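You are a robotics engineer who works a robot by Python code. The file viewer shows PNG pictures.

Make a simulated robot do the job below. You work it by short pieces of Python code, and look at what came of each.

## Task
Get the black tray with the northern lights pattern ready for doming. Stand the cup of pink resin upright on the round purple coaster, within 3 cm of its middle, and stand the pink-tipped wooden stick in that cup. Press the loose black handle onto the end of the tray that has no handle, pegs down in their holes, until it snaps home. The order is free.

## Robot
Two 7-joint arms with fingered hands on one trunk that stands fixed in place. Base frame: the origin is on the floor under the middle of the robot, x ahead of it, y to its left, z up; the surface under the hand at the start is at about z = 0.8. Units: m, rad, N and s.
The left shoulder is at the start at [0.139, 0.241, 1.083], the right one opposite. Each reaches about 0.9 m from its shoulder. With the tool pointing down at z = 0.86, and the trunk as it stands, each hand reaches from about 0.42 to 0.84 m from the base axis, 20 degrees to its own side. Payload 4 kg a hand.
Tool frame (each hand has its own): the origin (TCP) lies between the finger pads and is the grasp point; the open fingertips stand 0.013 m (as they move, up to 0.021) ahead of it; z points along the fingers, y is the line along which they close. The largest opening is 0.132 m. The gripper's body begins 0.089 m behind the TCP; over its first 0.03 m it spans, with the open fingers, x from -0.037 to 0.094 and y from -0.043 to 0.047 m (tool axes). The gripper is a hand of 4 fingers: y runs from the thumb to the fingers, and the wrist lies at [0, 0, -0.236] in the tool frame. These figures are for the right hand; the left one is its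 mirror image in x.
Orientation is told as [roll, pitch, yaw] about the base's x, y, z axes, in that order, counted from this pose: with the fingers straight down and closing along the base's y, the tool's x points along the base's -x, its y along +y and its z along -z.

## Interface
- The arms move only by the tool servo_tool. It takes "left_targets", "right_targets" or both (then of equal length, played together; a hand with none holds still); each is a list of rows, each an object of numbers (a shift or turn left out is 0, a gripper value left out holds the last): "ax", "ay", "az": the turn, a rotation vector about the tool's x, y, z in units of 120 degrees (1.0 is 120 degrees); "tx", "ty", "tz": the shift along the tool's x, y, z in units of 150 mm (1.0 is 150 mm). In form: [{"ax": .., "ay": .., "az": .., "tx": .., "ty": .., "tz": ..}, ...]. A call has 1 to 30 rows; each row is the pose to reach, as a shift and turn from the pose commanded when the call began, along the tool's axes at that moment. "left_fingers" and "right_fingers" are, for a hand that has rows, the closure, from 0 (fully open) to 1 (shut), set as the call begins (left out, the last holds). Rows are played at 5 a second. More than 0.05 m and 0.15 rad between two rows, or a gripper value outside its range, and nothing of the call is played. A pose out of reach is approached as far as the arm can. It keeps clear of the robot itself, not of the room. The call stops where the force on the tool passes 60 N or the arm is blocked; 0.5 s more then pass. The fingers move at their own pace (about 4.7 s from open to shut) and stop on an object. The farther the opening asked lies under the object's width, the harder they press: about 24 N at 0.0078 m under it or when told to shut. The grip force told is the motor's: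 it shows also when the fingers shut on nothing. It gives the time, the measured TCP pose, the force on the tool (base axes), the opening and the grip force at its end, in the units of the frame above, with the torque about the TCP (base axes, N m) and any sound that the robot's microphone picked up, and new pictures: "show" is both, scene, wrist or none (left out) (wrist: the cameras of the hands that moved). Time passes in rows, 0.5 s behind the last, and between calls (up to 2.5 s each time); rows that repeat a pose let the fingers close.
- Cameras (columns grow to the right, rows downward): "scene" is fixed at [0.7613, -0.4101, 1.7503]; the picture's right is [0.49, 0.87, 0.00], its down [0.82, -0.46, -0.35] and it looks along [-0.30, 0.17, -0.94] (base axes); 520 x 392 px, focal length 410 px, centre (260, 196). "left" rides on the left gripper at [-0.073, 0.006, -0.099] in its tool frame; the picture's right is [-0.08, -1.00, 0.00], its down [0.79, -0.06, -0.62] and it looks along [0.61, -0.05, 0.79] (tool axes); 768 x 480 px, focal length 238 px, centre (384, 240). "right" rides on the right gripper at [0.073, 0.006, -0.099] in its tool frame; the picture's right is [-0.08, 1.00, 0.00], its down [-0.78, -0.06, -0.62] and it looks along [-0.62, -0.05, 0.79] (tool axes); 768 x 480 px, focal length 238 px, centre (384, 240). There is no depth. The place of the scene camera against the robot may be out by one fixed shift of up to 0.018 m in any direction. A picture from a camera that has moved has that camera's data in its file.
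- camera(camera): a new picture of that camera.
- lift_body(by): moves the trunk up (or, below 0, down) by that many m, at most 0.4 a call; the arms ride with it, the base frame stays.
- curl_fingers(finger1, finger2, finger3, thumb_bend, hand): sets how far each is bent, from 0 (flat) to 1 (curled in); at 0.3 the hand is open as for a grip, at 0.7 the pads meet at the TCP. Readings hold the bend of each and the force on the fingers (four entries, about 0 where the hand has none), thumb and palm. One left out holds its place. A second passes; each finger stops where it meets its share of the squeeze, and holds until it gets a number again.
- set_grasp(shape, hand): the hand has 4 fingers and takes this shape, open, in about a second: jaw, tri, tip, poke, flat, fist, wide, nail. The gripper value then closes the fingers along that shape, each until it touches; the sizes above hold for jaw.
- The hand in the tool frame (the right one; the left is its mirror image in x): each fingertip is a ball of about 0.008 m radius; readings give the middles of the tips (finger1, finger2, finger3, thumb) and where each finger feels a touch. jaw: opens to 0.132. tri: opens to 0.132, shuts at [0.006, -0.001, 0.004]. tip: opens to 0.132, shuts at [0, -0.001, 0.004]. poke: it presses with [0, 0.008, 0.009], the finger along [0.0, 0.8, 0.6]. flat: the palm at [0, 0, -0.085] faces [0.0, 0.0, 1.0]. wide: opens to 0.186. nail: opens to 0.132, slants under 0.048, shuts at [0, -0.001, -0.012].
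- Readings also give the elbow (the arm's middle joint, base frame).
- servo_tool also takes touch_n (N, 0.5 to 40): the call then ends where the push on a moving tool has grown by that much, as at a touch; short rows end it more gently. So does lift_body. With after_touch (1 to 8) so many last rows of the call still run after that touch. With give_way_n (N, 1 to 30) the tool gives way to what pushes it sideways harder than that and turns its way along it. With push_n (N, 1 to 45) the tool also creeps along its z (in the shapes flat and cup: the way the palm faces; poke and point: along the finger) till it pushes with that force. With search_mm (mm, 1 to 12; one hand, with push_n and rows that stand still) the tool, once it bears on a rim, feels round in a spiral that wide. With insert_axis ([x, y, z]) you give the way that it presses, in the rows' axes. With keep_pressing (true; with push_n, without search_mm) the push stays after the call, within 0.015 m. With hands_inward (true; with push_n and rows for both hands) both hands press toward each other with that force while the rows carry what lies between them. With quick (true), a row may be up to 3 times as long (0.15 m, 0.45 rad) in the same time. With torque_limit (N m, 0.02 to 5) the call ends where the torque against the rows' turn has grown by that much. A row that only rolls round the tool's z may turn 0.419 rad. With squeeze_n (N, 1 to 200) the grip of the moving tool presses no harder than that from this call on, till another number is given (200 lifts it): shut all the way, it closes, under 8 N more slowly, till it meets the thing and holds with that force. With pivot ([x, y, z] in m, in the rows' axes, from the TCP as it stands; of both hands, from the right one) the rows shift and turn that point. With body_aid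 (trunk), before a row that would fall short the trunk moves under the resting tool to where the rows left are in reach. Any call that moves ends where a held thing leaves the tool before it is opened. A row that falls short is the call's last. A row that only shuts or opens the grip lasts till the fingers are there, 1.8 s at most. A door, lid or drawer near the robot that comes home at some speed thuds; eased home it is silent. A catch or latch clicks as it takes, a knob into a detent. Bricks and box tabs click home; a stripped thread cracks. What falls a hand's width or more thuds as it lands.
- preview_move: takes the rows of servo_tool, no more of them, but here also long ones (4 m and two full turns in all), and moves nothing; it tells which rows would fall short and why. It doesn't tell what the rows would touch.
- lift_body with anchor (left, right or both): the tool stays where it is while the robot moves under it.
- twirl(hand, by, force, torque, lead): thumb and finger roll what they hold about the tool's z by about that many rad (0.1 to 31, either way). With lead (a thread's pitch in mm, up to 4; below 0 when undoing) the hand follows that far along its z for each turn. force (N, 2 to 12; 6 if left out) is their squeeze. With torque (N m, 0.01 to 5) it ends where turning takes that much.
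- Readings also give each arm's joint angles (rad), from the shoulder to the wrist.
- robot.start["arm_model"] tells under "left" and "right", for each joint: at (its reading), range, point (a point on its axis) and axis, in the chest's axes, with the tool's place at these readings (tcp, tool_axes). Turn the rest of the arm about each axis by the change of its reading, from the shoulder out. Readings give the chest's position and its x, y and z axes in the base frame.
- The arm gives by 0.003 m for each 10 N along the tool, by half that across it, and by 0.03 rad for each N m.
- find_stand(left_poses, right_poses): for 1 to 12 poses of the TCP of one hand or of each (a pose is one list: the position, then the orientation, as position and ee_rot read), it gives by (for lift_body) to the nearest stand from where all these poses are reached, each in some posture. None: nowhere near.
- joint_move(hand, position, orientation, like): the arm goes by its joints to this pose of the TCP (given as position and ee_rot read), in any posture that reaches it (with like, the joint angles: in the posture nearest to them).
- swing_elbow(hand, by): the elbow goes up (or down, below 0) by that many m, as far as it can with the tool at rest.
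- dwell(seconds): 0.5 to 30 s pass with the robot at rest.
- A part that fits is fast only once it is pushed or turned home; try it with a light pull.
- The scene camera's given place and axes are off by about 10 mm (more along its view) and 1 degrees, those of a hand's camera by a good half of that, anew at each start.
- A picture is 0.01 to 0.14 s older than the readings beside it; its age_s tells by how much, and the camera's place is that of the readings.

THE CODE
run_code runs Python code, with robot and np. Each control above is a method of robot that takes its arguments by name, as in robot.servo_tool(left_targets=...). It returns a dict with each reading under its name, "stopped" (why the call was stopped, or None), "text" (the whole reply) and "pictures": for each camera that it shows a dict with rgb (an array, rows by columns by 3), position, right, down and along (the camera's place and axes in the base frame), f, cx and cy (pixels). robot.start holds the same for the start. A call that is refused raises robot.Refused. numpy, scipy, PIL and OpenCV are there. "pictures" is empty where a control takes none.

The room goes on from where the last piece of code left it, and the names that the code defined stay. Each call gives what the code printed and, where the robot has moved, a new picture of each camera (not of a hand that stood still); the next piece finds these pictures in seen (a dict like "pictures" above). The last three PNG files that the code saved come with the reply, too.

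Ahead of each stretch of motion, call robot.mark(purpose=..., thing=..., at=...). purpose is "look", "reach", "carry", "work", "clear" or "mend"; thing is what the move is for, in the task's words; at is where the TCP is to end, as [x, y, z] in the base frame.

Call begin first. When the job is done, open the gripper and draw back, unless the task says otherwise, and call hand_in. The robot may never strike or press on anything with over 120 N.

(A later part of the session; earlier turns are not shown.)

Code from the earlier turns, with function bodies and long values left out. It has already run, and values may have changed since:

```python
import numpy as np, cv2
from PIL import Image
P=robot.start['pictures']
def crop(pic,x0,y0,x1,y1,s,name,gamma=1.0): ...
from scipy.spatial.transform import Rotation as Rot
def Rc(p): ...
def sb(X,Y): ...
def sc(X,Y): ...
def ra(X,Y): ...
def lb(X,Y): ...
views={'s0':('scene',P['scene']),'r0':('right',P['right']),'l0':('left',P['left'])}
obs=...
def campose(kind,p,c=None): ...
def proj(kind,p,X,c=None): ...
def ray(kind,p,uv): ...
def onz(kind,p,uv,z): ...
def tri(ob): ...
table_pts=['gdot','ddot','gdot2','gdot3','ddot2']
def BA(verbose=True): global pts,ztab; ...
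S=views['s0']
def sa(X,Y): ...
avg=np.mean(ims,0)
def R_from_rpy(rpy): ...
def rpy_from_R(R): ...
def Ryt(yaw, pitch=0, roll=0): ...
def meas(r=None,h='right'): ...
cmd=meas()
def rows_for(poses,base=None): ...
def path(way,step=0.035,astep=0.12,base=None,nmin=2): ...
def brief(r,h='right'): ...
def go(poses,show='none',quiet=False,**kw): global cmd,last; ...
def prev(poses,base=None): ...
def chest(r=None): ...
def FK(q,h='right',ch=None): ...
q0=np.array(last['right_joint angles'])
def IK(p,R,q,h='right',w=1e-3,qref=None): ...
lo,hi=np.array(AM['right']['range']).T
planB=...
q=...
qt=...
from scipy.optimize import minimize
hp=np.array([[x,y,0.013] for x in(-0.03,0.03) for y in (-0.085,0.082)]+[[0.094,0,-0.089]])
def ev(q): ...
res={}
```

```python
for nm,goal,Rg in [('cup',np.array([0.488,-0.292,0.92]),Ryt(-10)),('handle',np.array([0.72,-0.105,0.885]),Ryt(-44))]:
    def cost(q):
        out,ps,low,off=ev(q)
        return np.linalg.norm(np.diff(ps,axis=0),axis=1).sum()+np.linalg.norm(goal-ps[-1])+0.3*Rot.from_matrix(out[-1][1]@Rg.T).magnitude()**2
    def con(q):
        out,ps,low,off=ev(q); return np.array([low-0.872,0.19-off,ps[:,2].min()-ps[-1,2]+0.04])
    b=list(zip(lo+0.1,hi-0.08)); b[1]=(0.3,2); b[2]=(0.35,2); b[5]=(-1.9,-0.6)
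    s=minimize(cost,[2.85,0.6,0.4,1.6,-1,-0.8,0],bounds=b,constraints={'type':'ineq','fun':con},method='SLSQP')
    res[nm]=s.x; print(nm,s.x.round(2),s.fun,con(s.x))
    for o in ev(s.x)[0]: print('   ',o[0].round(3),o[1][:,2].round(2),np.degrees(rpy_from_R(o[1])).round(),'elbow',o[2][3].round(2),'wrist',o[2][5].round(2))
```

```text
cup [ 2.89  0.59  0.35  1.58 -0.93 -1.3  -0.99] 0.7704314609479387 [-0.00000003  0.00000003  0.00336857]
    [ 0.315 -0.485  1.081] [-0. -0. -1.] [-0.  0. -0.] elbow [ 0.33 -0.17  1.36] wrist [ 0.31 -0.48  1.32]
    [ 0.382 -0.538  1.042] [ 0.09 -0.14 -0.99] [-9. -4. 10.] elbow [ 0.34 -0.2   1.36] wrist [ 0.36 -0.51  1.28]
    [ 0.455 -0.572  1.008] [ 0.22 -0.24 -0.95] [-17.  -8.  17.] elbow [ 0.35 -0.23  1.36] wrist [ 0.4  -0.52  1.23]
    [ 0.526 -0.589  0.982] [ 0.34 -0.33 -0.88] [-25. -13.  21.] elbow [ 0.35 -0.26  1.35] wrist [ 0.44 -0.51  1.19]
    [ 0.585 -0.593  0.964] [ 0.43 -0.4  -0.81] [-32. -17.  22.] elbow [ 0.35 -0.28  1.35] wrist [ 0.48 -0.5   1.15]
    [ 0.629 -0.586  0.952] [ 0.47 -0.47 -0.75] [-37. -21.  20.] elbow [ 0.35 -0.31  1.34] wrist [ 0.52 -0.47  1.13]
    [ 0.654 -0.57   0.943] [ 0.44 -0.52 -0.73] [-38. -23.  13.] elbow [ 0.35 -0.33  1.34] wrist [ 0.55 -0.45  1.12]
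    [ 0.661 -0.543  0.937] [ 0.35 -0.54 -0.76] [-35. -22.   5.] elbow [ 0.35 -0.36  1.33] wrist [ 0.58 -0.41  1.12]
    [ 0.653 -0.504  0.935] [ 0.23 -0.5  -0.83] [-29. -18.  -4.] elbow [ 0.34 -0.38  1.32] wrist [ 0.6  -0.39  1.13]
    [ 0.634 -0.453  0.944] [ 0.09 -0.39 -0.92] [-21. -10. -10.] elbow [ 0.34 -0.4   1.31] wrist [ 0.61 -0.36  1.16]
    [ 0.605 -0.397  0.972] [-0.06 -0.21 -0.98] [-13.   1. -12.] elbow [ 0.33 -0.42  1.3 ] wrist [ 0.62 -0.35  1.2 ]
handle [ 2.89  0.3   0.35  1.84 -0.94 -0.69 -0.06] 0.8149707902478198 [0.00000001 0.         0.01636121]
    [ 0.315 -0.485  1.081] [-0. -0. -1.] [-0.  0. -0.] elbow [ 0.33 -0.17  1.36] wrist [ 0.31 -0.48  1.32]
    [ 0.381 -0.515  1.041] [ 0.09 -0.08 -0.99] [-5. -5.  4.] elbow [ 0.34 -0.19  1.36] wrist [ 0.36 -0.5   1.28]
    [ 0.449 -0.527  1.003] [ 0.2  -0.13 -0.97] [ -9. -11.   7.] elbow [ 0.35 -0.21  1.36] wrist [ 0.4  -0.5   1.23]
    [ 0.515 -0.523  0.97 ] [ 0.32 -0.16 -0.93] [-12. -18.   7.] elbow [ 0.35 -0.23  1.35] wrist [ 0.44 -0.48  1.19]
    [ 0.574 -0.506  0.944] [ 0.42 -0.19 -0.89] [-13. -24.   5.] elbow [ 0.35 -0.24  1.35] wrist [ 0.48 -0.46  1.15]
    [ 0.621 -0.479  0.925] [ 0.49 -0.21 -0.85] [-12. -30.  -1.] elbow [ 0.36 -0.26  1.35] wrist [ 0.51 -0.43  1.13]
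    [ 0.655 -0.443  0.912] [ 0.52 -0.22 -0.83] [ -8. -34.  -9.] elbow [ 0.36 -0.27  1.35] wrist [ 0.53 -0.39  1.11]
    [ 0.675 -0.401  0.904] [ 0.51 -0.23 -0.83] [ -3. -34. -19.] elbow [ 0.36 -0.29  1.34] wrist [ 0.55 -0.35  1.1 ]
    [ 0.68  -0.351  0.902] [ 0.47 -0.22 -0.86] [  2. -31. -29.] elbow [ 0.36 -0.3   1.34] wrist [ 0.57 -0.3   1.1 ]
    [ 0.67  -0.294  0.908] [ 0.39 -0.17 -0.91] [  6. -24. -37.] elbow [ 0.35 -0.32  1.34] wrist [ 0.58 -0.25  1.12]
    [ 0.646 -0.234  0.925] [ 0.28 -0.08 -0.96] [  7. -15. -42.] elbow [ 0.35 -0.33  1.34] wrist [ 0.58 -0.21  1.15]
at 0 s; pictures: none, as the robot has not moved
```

```python
p_s,R_s=meas(robot.start)
camT=(R_s.T@(P['right']['position']-p_s), R_s.T@Rc(P['right']))
print(camT)
def simpic(p,R):
    M=R@camT[1]; return dict(position=np.array(p)+R@camT[0],right=M[:,0],down=M[:,1],along=M[:,2],f=238.2,cx=384.,cy=240.)
goal,Rg=np.array([0.72,-0.105,0.885]),Ryt(-44)
def cost(q):
    out,ps,low,off=ev(q)
    return np.linalg.norm(np.diff(ps,axis=0),axis=1).sum()+np.linalg.norm(goal-ps[-1])+0.4*Rot.from_matrix(out[-1][1]@Rg.T).magnitude()**2
def con(q):
    out,ps,low,off=ev(q); lin=ps[0]+np.linspace(0,1,11)[:,None]*(ps[-1]-ps[0])
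    return np.array([low-0.872,0.193-np.linalg.norm(ps-lin,axis=1).max(),ps[:,2].min()-ps[-1,2]+0.04])
b=list(zip(lo+0.1,hi-0.08)); b[1]=(0.25,2); b[2]=(0.3,2); b[5]=(-1.9,-0.6)
s=minimize(cost,res['handle'],bounds=b,constraints={'type':'ineq','fun':con},method='SLSQP'); qm=s.x
print(qm.round(3),con(qm))
for o in ev(qm)[0]: print('   ',o[0].round(3),np.degrees(rpy_from_R(o[1])).round(),'low',(o[0]+hp@o[1].T)[:,2].min().round(3),'elbow',o[2][3].round(2),'wrist',o[2][5].round(2))
pm,Rm,_,_=FK(qm)
def simview(p,R,Xs,name,bg=None):
    im=(P['right']['rgb'] if bg is None else bg).copy(); sp=simpic(p,R)
    for n,X in Xs.items():
        u=proj('right',sp,X); cv2.circle(im,(int(u[0]),int(u[1])),4,(255,0,0),-1); cv2.putText(im,n,(int(u[0])+5,int(u[1])),0,0.4,(255,255,0))
    Image.fromarray(im).save(name)
Xs={'hn':[.6376,-.1736,.815],'hf':[.7084,-.2363,.815],'pn':[.686,-.070,.8],'pf':[.754,-.136,.8],'en':[.665,-.05,.835],'ef':[.775,-.156,.835]}
simview(pm,Rm,Xs,'a.png'); simview(goal,Rg,Xs,'b.png')
```

```text
(array([ 0.07320453,  0.00532612, -0.09922157]), array([[-0.07757708, -0.78609488, -0.61321826],
       [ 0.99698465, -0.06003028, -0.0491728 ],
       [ 0.00184282, -0.61518388,  0.78838151]]))
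[ 2.887  0.25   0.3    1.859 -0.943 -0.642 -0.034] [0.00000002 0.         0.02554176]
    [ 0.315 -0.485  1.081] [-0.  0. -0.] low 1.068 elbow [ 0.33 -0.17  1.36] wrist [ 0.31 -0.48  1.32]
    [ 0.38  -0.514  1.042] [-5. -5.  4.] low 1.02 elbow [ 0.34 -0.19  1.36] wrist [ 0.36 -0.5   1.28]
    [ 0.448 -0.526  1.006] [ -9. -11.   7.] low 0.976 elbow [ 0.35 -0.2   1.36] wrist [ 0.4  -0.49  1.24]
    [ 0.513 -0.523  0.975] [-12. -18.   7.] low 0.938 elbow [ 0.35 -0.22  1.35] wrist [ 0.44 -0.48  1.2 ]
    [ 0.571 -0.506  0.95 ] [-13. -24.   5.] low 0.909 elbow [ 0.35 -0.24  1.35] wrist [ 0.47 -0.46  1.16]
    [ 0.618 -0.48   0.93 ] [-12. -30.  -1.] low 0.89 elbow [ 0.36 -0.25  1.35] wrist [ 0.5  -0.43  1.13]
    [ 0.652 -0.446  0.916] [ -9. -34.  -9.] low 0.878 elbow [ 0.36 -0.26  1.35] wrist [ 0.53 -0.39  1.11]
    [ 0.672 -0.405  0.906] [ -4. -34. -19.] low 0.874 elbow [ 0.36 -0.28  1.34] wrist [ 0.55 -0.35  1.1 ]
    [ 0.678 -0.356  0.901] [  1. -32. -29.] low 0.873 elbow [ 0.36 -0.29  1.34] wrist [ 0.57 -0.3   1.1 ]
    [ 0.669 -0.301  0.903] [  5. -26. -37.] low 0.872 elbow [ 0.36 -0.3   1.34] wrist [ 0.58 -0.26  1.12]
    [ 0.647 -0.241  0.916] [  6. -17. -42.] low 0.886 elbow [ 0.35 -0.32  1.34] wrist [ 0.58 -0.21  1.14]
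at 0 s; pictures: a.png, b.png
```

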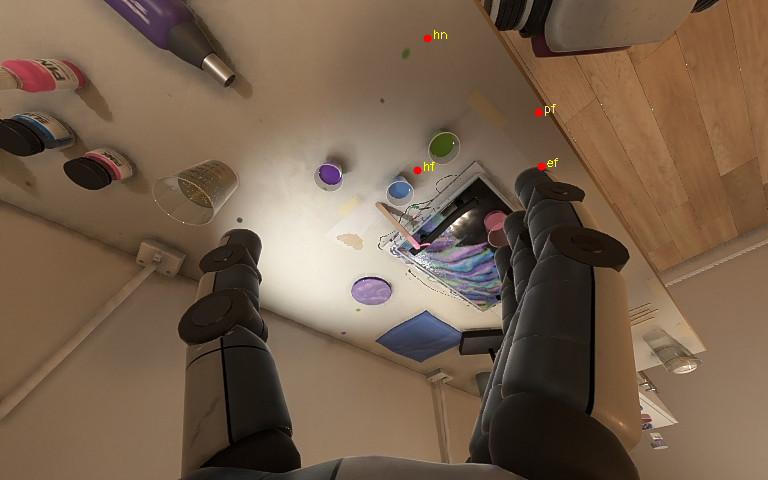

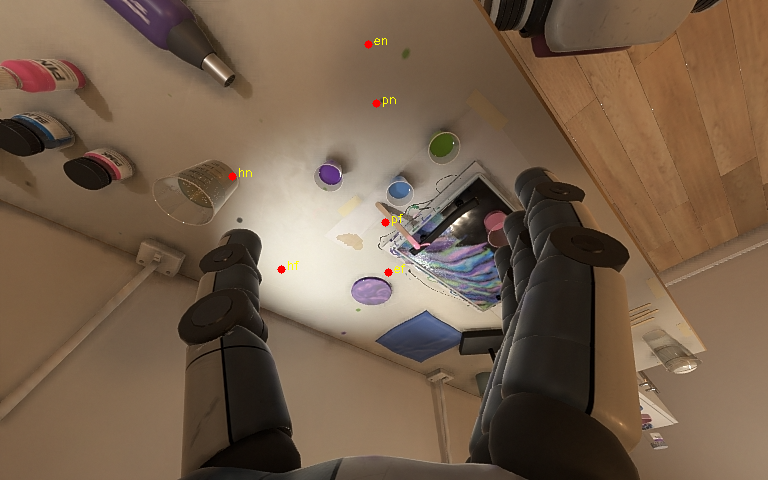

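```python
robot.mark(purpose='reach',thing='loose black handle',at=[0.72,-0.105,0.83])
try:
    r=robot.joint_move(hand='right',position=[float(x) for x in pm],orientation=[float(x) for x in rpy_from_R(Rm)],like=[float(x) for x in qm])
    last=r; cmd=meas(r); print(r['text'])
except robot.Refused as e: print('refused',e)
```

```text
clock: 3.4
left_position: [0.4592, -0.0262, 1.1113]
left_ee_rot: [0.001, 0.0, 0.001]
left_contact_force: [0.1, -0.3, -0.5]
left_moment: [-0.02, 0.0, 0.02]
left_gripper_width: 0.1318
left_grip_force: 0.2
left_shape: jaw
left_bend: [0.3, 0.3, 0.3, 0.3]
left_finger forces: [0.0, 0.1, 0.0, 0.0, 0.0, 0.1]
left_fingertips: [[-0.0232, 0.0737, 0.0049], [0.0, 0.0737, 0.0048], [0.023, 0.0744, 0.005], [0.0001, -0.0761, 0.0041]]
left_joint angles: [2.632, 0.208, 1.548, 1.641, 2.272, 1.644, -0.12]
left_elbow: [0.3987, 0.2824, 1.3061]
right_position: [0.6463, -0.2402, 0.9147]
right_ee_rot: [0.111, -0.301, -0.744]
right_contact_force: [0.2, -1.5, 0.4]
right_moment: [0.0, 0.0, 0.01]
right_gripper_width: 0.1321
right_grip_force: 0.0
right_shape: jaw
right_bend: [0.3, 0.3, 0.3, 0.3]
right_finger forces: [0.0, 0.0, 0.0, 0.0, 0.1, 0.0]
right_fingertips: [[0.0225, 0.0736, 0.0054], [-0.0006, 0.0733, 0.0053], [-0.0226, 0.0737, 0.0046], [-0.0002, -0.0753, 0.004]]
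right_joint angles: [2.889, 0.232, 0.284, 1.861, -0.92, -0.623, -0.045]
right_elbow: [0.3557, -0.3131, 1.3424]
trunk travel left (down, up): [-0.1, 0.251]
chest position: [0.1199, -0.0002, 1.0896]
chest axes: [[0.9386, 0.0, -0.345], [0.0, 1.0, -0.0001], [0.345, 0.0001, 0.9386]]
at 3 s; pictures: scene, right
```

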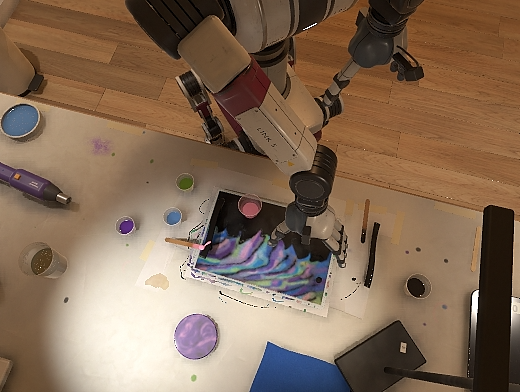

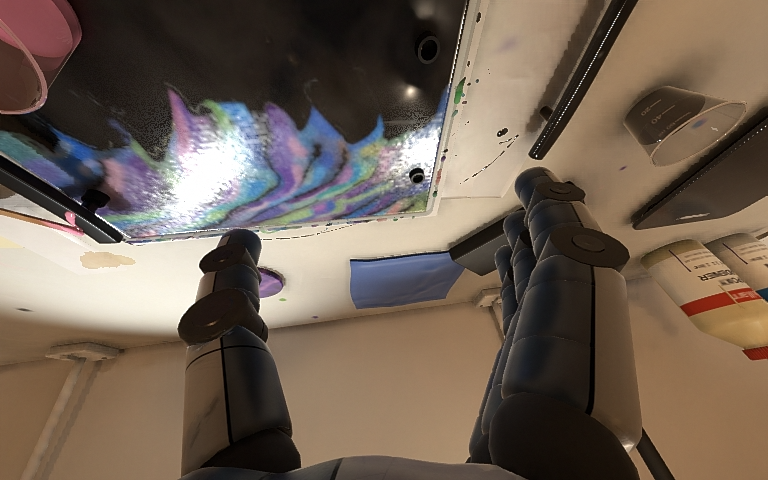

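```python
def snap(cam='right',n=4):
    ps=[robot.camera(camera=cam)['pictures'][cam] for i in range(n)]
    p=dict(ps[-1]); p['rgb']=np.mean([q['rgb'].astype(float) for q in ps],0); return p
r1=snap(); views['r1']=('right',r1)
crop(r1,380,0,660,240,6,'a.png',0.6)
crop(r1,0,0,330,320,5,'b.png',0.7)
def tile(pic,cs,h,s,name,gamma=0.5):
    im=np.pad(np.asarray(pic['rgb'],float),((h,h),(h,h),(0,0)))
    t=[cv2.resize((255*(im[y:y+2*h,x:x+2*h]/255)**gamma).astype(np.uint8),None,fx=s,fy=s,interpolation=cv2.INTER_CUBIC) for x,y in cs]
    Image.fromarray(np.hstack(t)).save(name)
tile(r1,[(428,48),(417,175),(547,120)],20,12,'c.png',0.45)
```

```text
at 3 s; pictures: a.png, b.png, c.png
```

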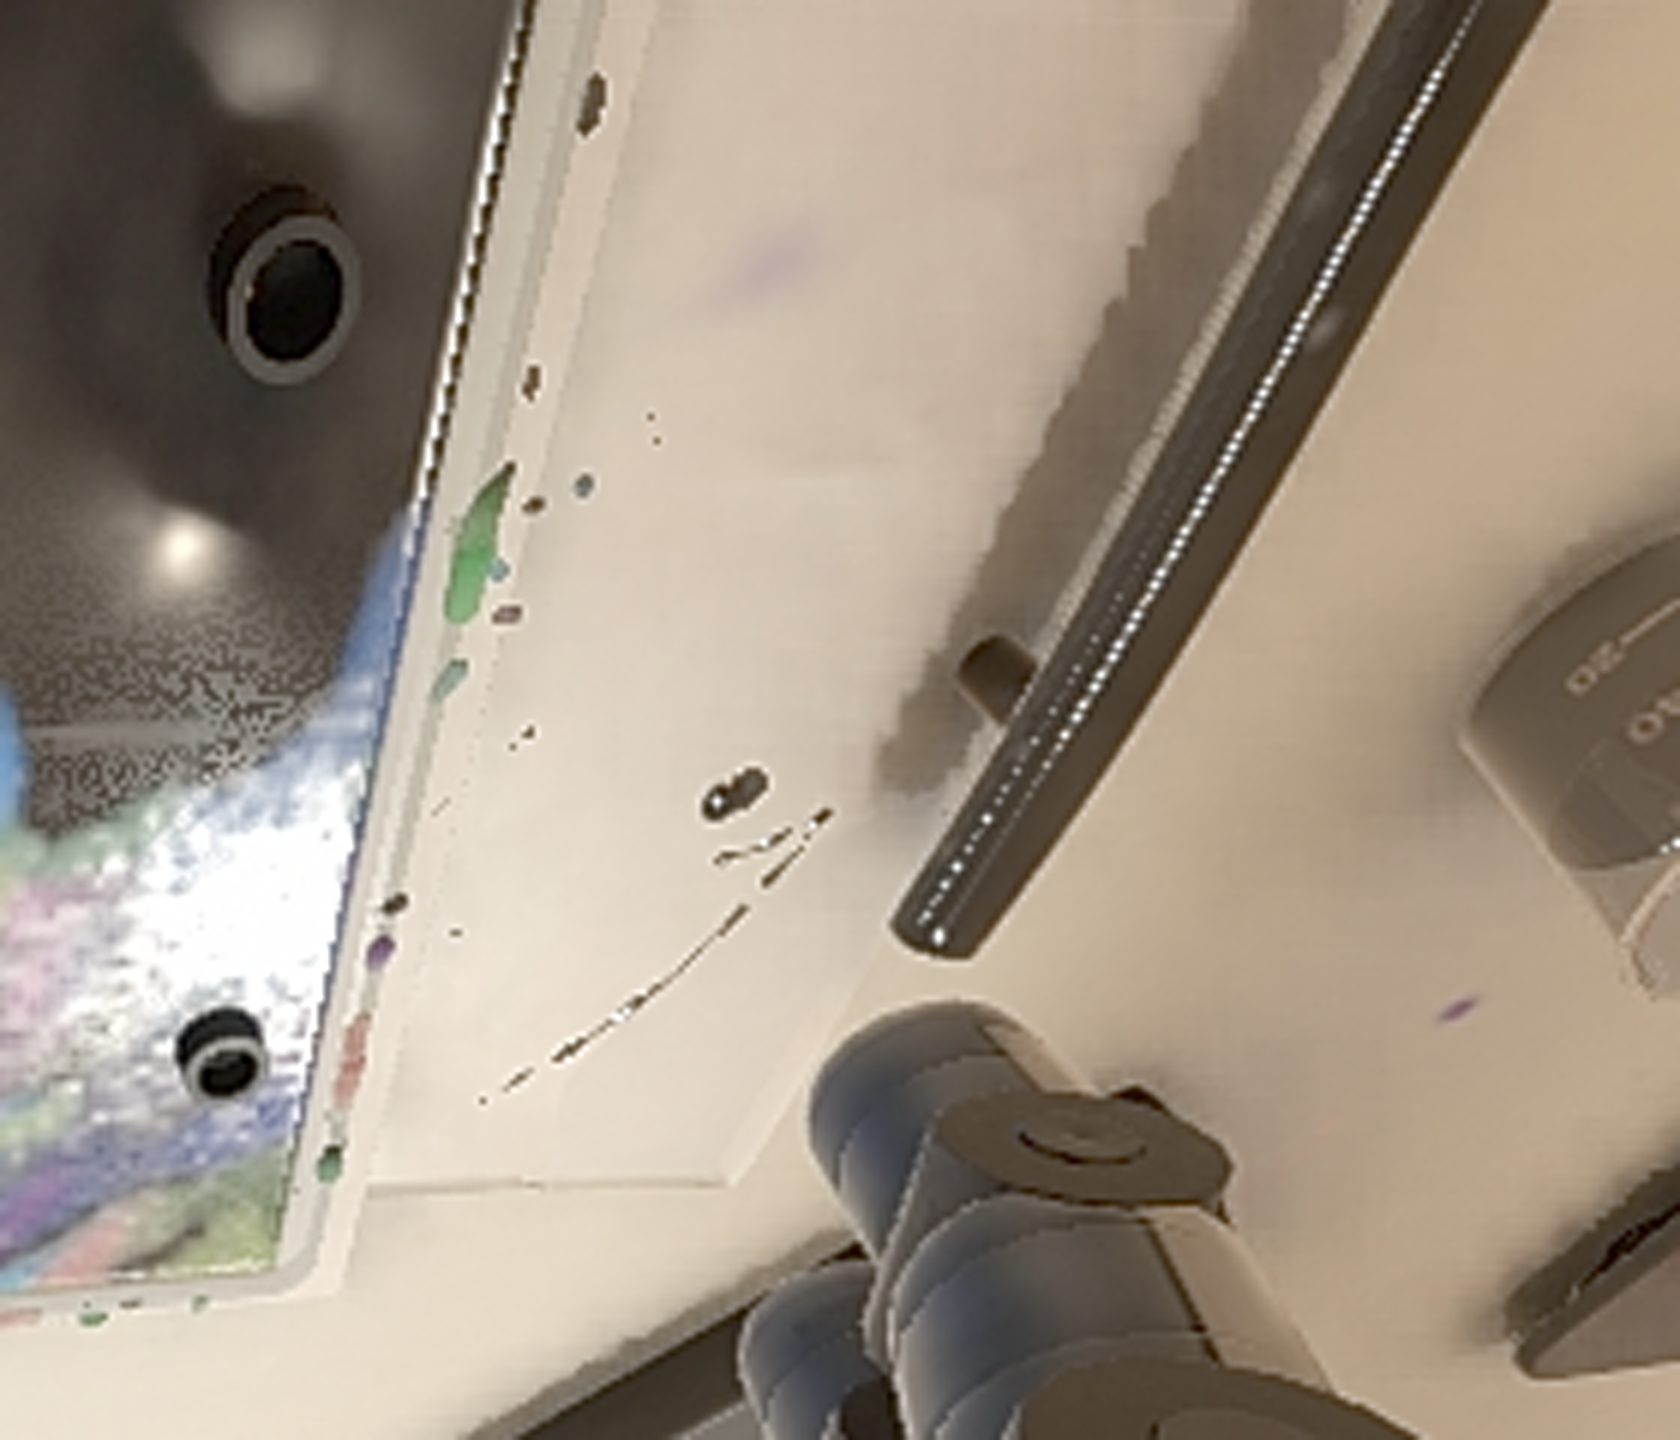

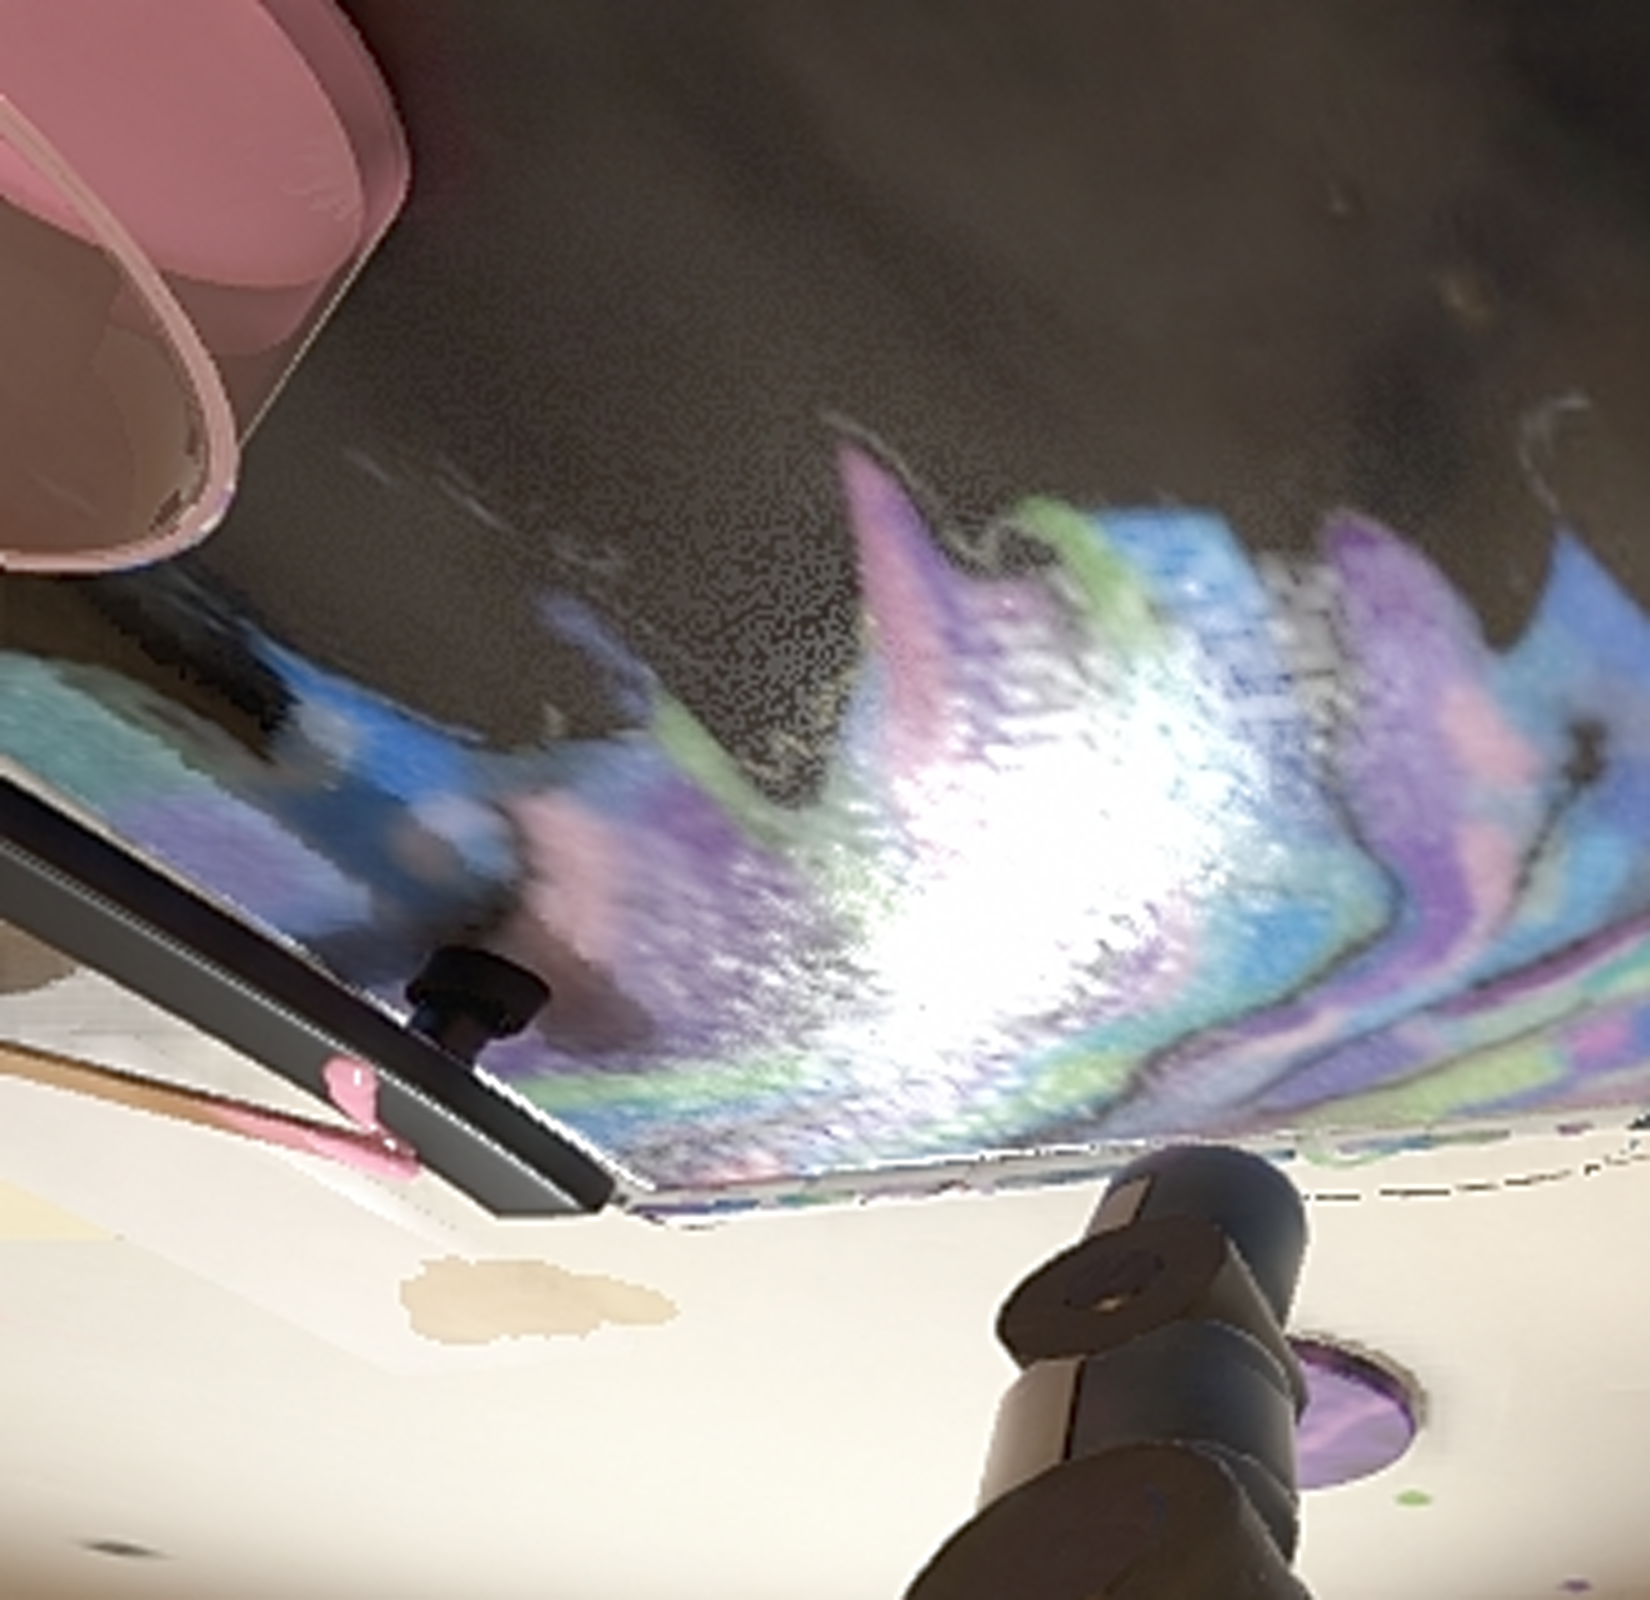

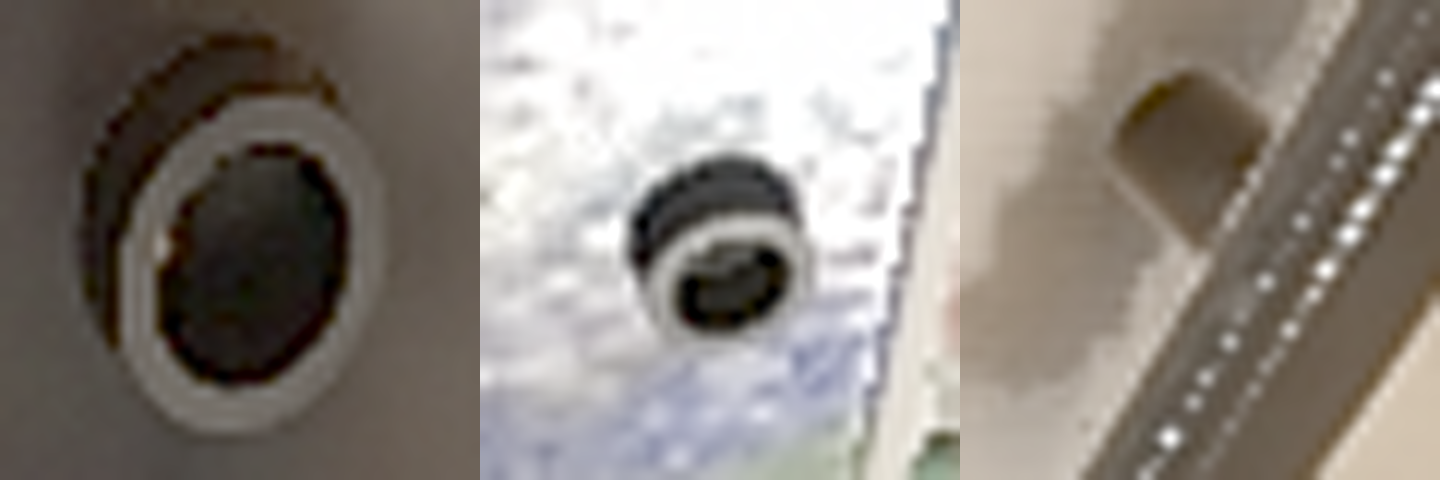

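```python
def a1(X,Y): return (380+X/6,Y/6)
def b1(X,Y): return (X/5,Y/5)
obs['hole_n']={'s0':sc(272.5,361),'r1':(429.0,50.3)}
obs['hole_f']={'s0':sc(234.5,599),'r1':(418.0,178.9)}
obs['blob']={'s0':sc(444,595),'r1':a1(735,793)}
obs['pdot']={'s0':sc(868,866),'r1':a1(1457,1009)}
obs['mg']={'s0':sc(276,686),'r1':a1(329,1162)}
obs['tray_fl']['r1']=a1(277,1272)
obs['md']={'s0':sc(357,366),'r1':a1(592,103)}
obs['mg2']={'s0':sc(149,782),'r1':a1(92,1317)}
obs['paper']={'s0':sc(490,833),'r1':a1(727,1186)}
obs['peak']['r1']=b1(840,447)
obs['gdot2']['r1']=b1(1413,1499)
obs['ddot2']['r1']=b1(120,1549)
obs['pdot2']={'r1':b1(1577,1585),'r0':ra(261,1338)}
obs['cloth']['r1']=(350.5,259)
obs['stick_hi']['r1']=b1(418,1168)
obs['hend']['r1']=b1(548,1216)
table_pts+=['blob','pdot','paper','pdot2']
BA()
R1=views['r1']
print('peg foot',onz(*R1,(527+(1168-960)/12,100+128/12),ztab))
print('end top',tri({'r1':a1(953,957),'s0':sc(523,641)}))
for uv in [(408+157/12,50.1),(408+348/12,50.1),(408+120/12,50.1),(408+386/12,50.1)]: print(onz(*R1,uv,pts['hole_n'][2]))
d=pts['hole_f']-pts['hole_n']; print(np.linalg.norm(d),np.degrees(np.arctan2(d[1],d[0])))
```

```text
scene [-0.0057  0.0095 -0.0123 -0.0011 -0.0031  0.0092] [0.0055 0.0061 0.0035 0.006  0.0057 0.0032]
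right [-0.0012 -0.0024  0.0008  0.0049  0.011   0.0043] [0.0022 0.0033 0.0027 0.0024 0.0027 0.0025]
left [ 0.0023  0.0032 -0.002   0.0051  0.004   0.0094] [0.0032 0.0031 0.003  0.0046 0.0038 0.0044]
ztab 0.8012671678477152 0.003978547768341364
stick_lo [ 0.4449 -0.5042  0.8005] [0.0023 0.0018 0.0041] {'s0': [0.3, -0.2], 'r0': [-0.1, -0.4], 'l0': [0.2, -0.2]}
stick_hi [ 0.5229 -0.4337  0.8444] [0.002  0.0018 0.0038] {'s0': [-0.1, 1.5], 'r0': [0.1, -0.0], 'l0': [-0.3, -0.8], 'r1': [-0.4, 0.1]}
tray_nr [ 0.4051 -0.3351  0.815 ] [0.0026 0.0021 0.004 ] {'s0': [0.2, 0.2], 'r0': [-0.0, -0.0], 'l0': [0.0, 0.2]}
tray_fr [ 0.5435 -0.4728  0.8152] [0.0021 0.0018 0.0043] {'s0': [0.0, -0.0], 'r0': [-0.0, 0.0]}
pinkrim [ 0.4889 -0.2945  0.8631] [0.0023 0.0024 0.0039] {'s0': [0.1, 0.1], 'l0': [0.0, 0.1]}
greenrim [ 0.349  -0.3995  0.8367] [0.0027 0.0021 0.0039] {'s0': [-0.5, -0.2], 'r0': [-0.1, 0.4], 'l0': [-0.4, 0.0]}
bluerim [ 0.4144 -0.4638  0.8361] [0.0024 0.0019 0.0039] {'s0': [-0.3, 0.0], 'r0': [-0.1, 0.4], 'l0': [-0.3, 0.1]}
purprim [ 0.3794 -0.5704  0.8366] [0.0024 0.0019 0.0041] {'s0': [-0.5, 0.1], 'r0': [-0.1, 0.8], 'l0': [-0.6, 0.2]}
coaster [ 0.6795 -0.5388  0.806 ] [0.0017 0.0017 0.0044] {'s0': [-0.0, 0.0], 'r0': [0.0, -0.0]}
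gdot [ 0.4116 -0.5895  0.8011] [0.0023 0.0019 0.004 ] {'s0': [-0.1, -0.2], 'r0': [0.2, -0.0], 'l0': [0.3, 0.1]}
ddot [ 0.2885 -0.4811  0.8013] [0.0029 0.0021 0.004 ] {'s0': [0.1, 0.1], 'l0': [0.3, -0.2], 'r0': [0.1, -0.3]}
hend [ 0.5368 -0.445   0.8407] [0.0019 0.0018 0.0038] {'s0': [-0.2, -0.7], 'r0': [-0.2, 1.0], 'l0': [0.2, 0.3], 'r1': [0.1, -0.5]}
drip [ 0.5147 -0.413   0.8417] [0.0021 0.0019 0.0039] {'s0': [0.0, -0.2], 'r0': [0.1, -0.5], 'l0': [0.2, -0.2]}
peak [ 0.5405 -0.296   0.8162] [0.0022 0.0021 0.004 ] {'s0': [-0.2, -0.7], 'r0': [0.4, -0.7], 'l0': [0.2, 0.3], 'r1': [0.2, 0.1]}
gdot2 [ 0.7517 -0.5811  0.8013] [0.0012 0.0017 0.004 ] {'s0': [0.0, -0.0], 'r0': [-0.1, 0.1], 'r1': [-0.0, -0.1]}
gdot3 [ 0.2401 -0.4475  0.8013] [0.0031 0.0022 0.004 ] {'s0': [0.2, 0.0], 'r0': [-0.1, -0.0]}
ddot2 [ 0.4616 -0.7618  0.8013] [0.002 0.002 0.004] {'s0': [0.3, -0.0], 'r0': [-0.2, -0.3], 'r1': [0.1, 0.2]}
cloth [ 0.7659 -0.4052  0.8025] [0.0017 0.0019 0.0041] {'s0': [0.6, 0.1], 'r0': [-0.0, -0.4], 'r1': [-0.2, 0.2]}
hole_f [ 0.7097 -0.2398  0.8219] [0.0023 0.0023 0.004 ] {'s0': [0.1, -0.0], 'r1': [-0.0, 0.0]}
tray_fl [ 0.7581 -0.2649  0.8172] [0.0022 0.0022 0.004 ] {'s0': [0.3, 0.1], 'r0': [0.2, 0.2], 'r1': [-0.3, -0.1]}
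hole_n [ 0.6393 -0.1763  0.8202] [0.0025 0.0025 0.0044] {'s0': [0.4, -0.0], 'r1': [-0.1, 0.0]}
blob [ 0.7464 -0.1653  0.8012] [0.0025 0.0025 0.004 ] {'s0': [-0.3, -0.1], 'r1': [0.1, 0.1]}
pdot [ 0.9071 -0.0847  0.8011] [0.0032 0.003  0.004 ] {'s0': [-0.3, -0.1], 'r1': [0.2, 0.2]}
mg [ 0.7442 -0.2428  0.816 ] [0.0023 0.0023 0.004 ] {'s0': [-0.1, 0.0], 'r1': [0.0, -0.0]}
md [ 0.655  -0.1457  0.8046] [0.0026 0.0027 0.0045] {'s0': [-0.2, 0.1], 'r1': [0.1, -0.0]}
mg2 [ 0.7501 -0.3013  0.8068] [0.0021 0.0021 0.0041] {'s0': [-0.1, -0.0], 'r1': [0.0, -0.0]}
paper [ 0.8298 -0.2003  0.8017] [0.0026 0.0024 0.004 ] {'s0': [0.1, 0.7], 'r1': [-0.2, -0.6]}
pdot2 [ 0.8549 -0.6378  0.8013] [0.0018 0.0021 0.004 ] {'r1': [-0.0, -0.1], 'r0': [-0.0, 0.1]}
peg foot [ 0.75527394 -0.13215915  0.80126717]
end top [ 0.77628295 -0.15487169  0.82563972]
[ 0.63573769 -0.17950795  0.82016999]
[ 0.64276349 -0.17293973  0.82016999]
[ 0.63438925 -0.18076856  0.82016999]
[ 0.64417442 -0.1716207   0.82016999]
0.09479544172358063 -42.011069742348006
at 3 s; pictures: none, as the robot has not moved
```

```python
pp=path([([0.688,-0.143,0.88],Ryt(-44))],step=0.03,astep=0.1)
r=prev(pp+[([0.7208,-0.0988,0.825],Ryt(-44))])
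if 'fall short: row' not in r['text']:
    r=go(pp,right_fingers=0.25)
    r2=snap(); views['r2']=('right',r2)
    crop(r2,260,0,520,280,6,'a.png',0.55)
```

```text
every row is in reach
right fingertips at the last pose, as now bent (base frame): [[0.755, -0.03, 0.821], [0.772, -0.046, 0.821], [0.788, -0.062, 0.821], [0.669, -0.153, 0.822]]
clock: 5.1
right_position: [0.6875, -0.1444, 0.8806]
right_ee_rot: [0.0, 0.0, -0.771]
right_contact_force: [0.0, -0.7, 0.0]
right_moment: [-0.02, -0.03, 0.02]
right_gripper_width: 0.0955
right_grip_force: 0.0
right_shape: jaw
right_bend: [0.4, 0.4, 0.4, 0.41]
right_finger forces: [0.0, 0.0, 0.1, 0.0, 0.1, 0.0]
right_fingertips: [[0.0237, 0.0572, 0.0053], [-0.0002, 0.0571, 0.0049], [-0.0234, 0.0571, 0.0048], [0.0003, -0.0594, 0.0032]]
right_joint angles: [2.524, 0.154, 0.538, 1.318, -0.611, -1.044, -0.253]
right_elbow: [0.4325, -0.2767, 1.255]
right joints allow a turn about the tool's z of: [3.142, -2.967]
trunk travel left (down, up): [-0.1, 0.251]
chest position: [0.1197, -0.0003, 1.0897]
chest axes: [[0.9388, 0.0, -0.3446], [0.0, 1.0, 0.0], [0.3446, 0.0, 0.9388]]
at 5 s; pictures: scene, right, a.png
```

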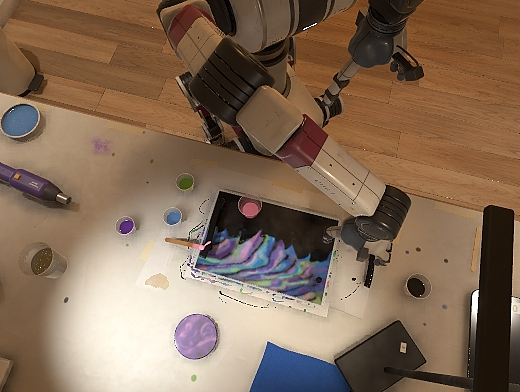

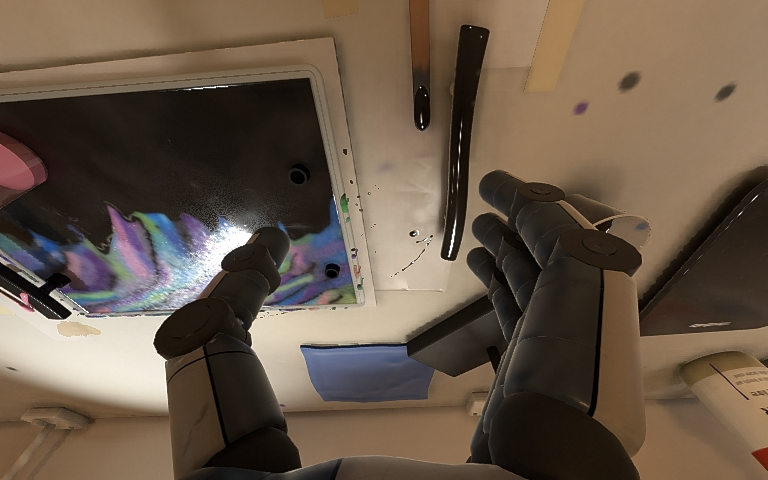

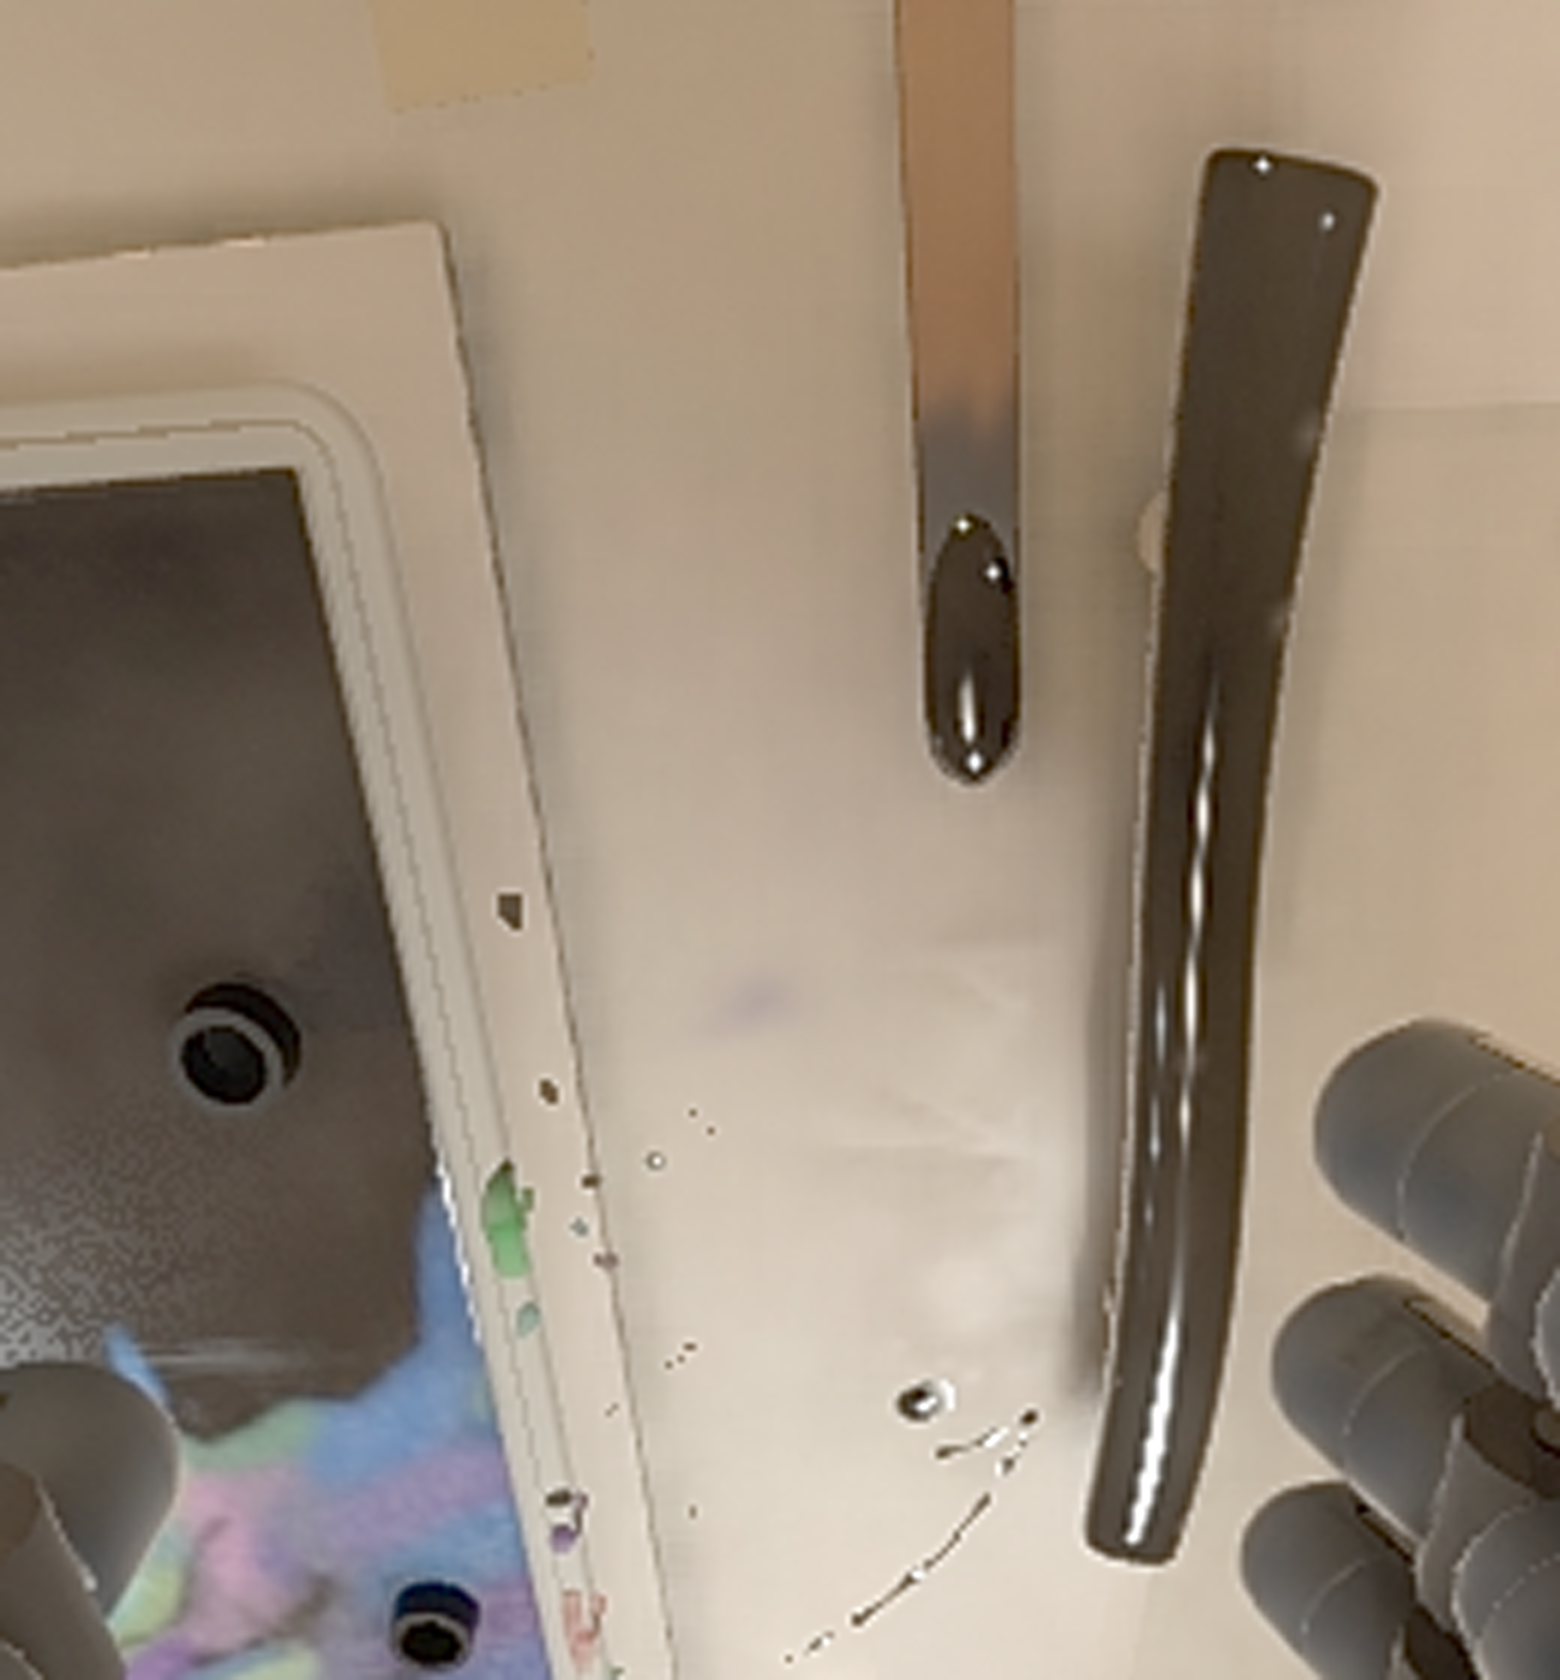

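```python
tile(r2,[(299,175),(332,270),(455,88),(448,218)],16,12,'a.png',0.5)
crop(r2,270,200,520,420,6,'b.png',0.7)
crop(r2,0,110,260,400,5,'c.png',0.7)
def blobc(pic,uv,h=6):
    im=np.asarray(pic['rgb'],float); x,y=int(uv[0]),int(uv[1]); w=im[y-h:y+h+1,x-h:x+h+1]
    bg=np.median(np.concatenate([w[0],w[-1],w[:,0],w[:,-1]]),0); d=np.linalg.norm(w-bg,axis=2)*((w-bg).sum(2)<0); d=np.clip(d-0.3*d.max(),0,0.4*d.max())
    yy,xx=np.mgrid[y-h:y+h+1,x-h:x+h+1]; return (float((xx*d).sum()/d.sum()+.5),float((yy*d).sum()/d.sum()+.5))
sav={'rgb':avg}
for n,us,ur in [('d1',sc(764,433),(581,108)),('d2',sc(830,416),(629,81)),('d3',sc(996,485),(725,92))]:
    obs[n]={'s0':blobc(sav,us,4),'r2':blobc(r2,ur,15)}; table_pts.append(n); print(obs[n])
```

```text
{'s0': (407.3832387808303, 252.40209009858816), 'r2': (580.995020082115, 108.48404321793565)}
{'s0': (418.3192808333846, 249.5978456156133), 'r2': (629.5733203774806, 81.733022650506)}
{'s0': (445.9624053311522, 260.9159606648413), 'r2': (725.4089660524654, 92.53223186331326)}
at 5 s; pictures: a.png, b.png, c.png
```

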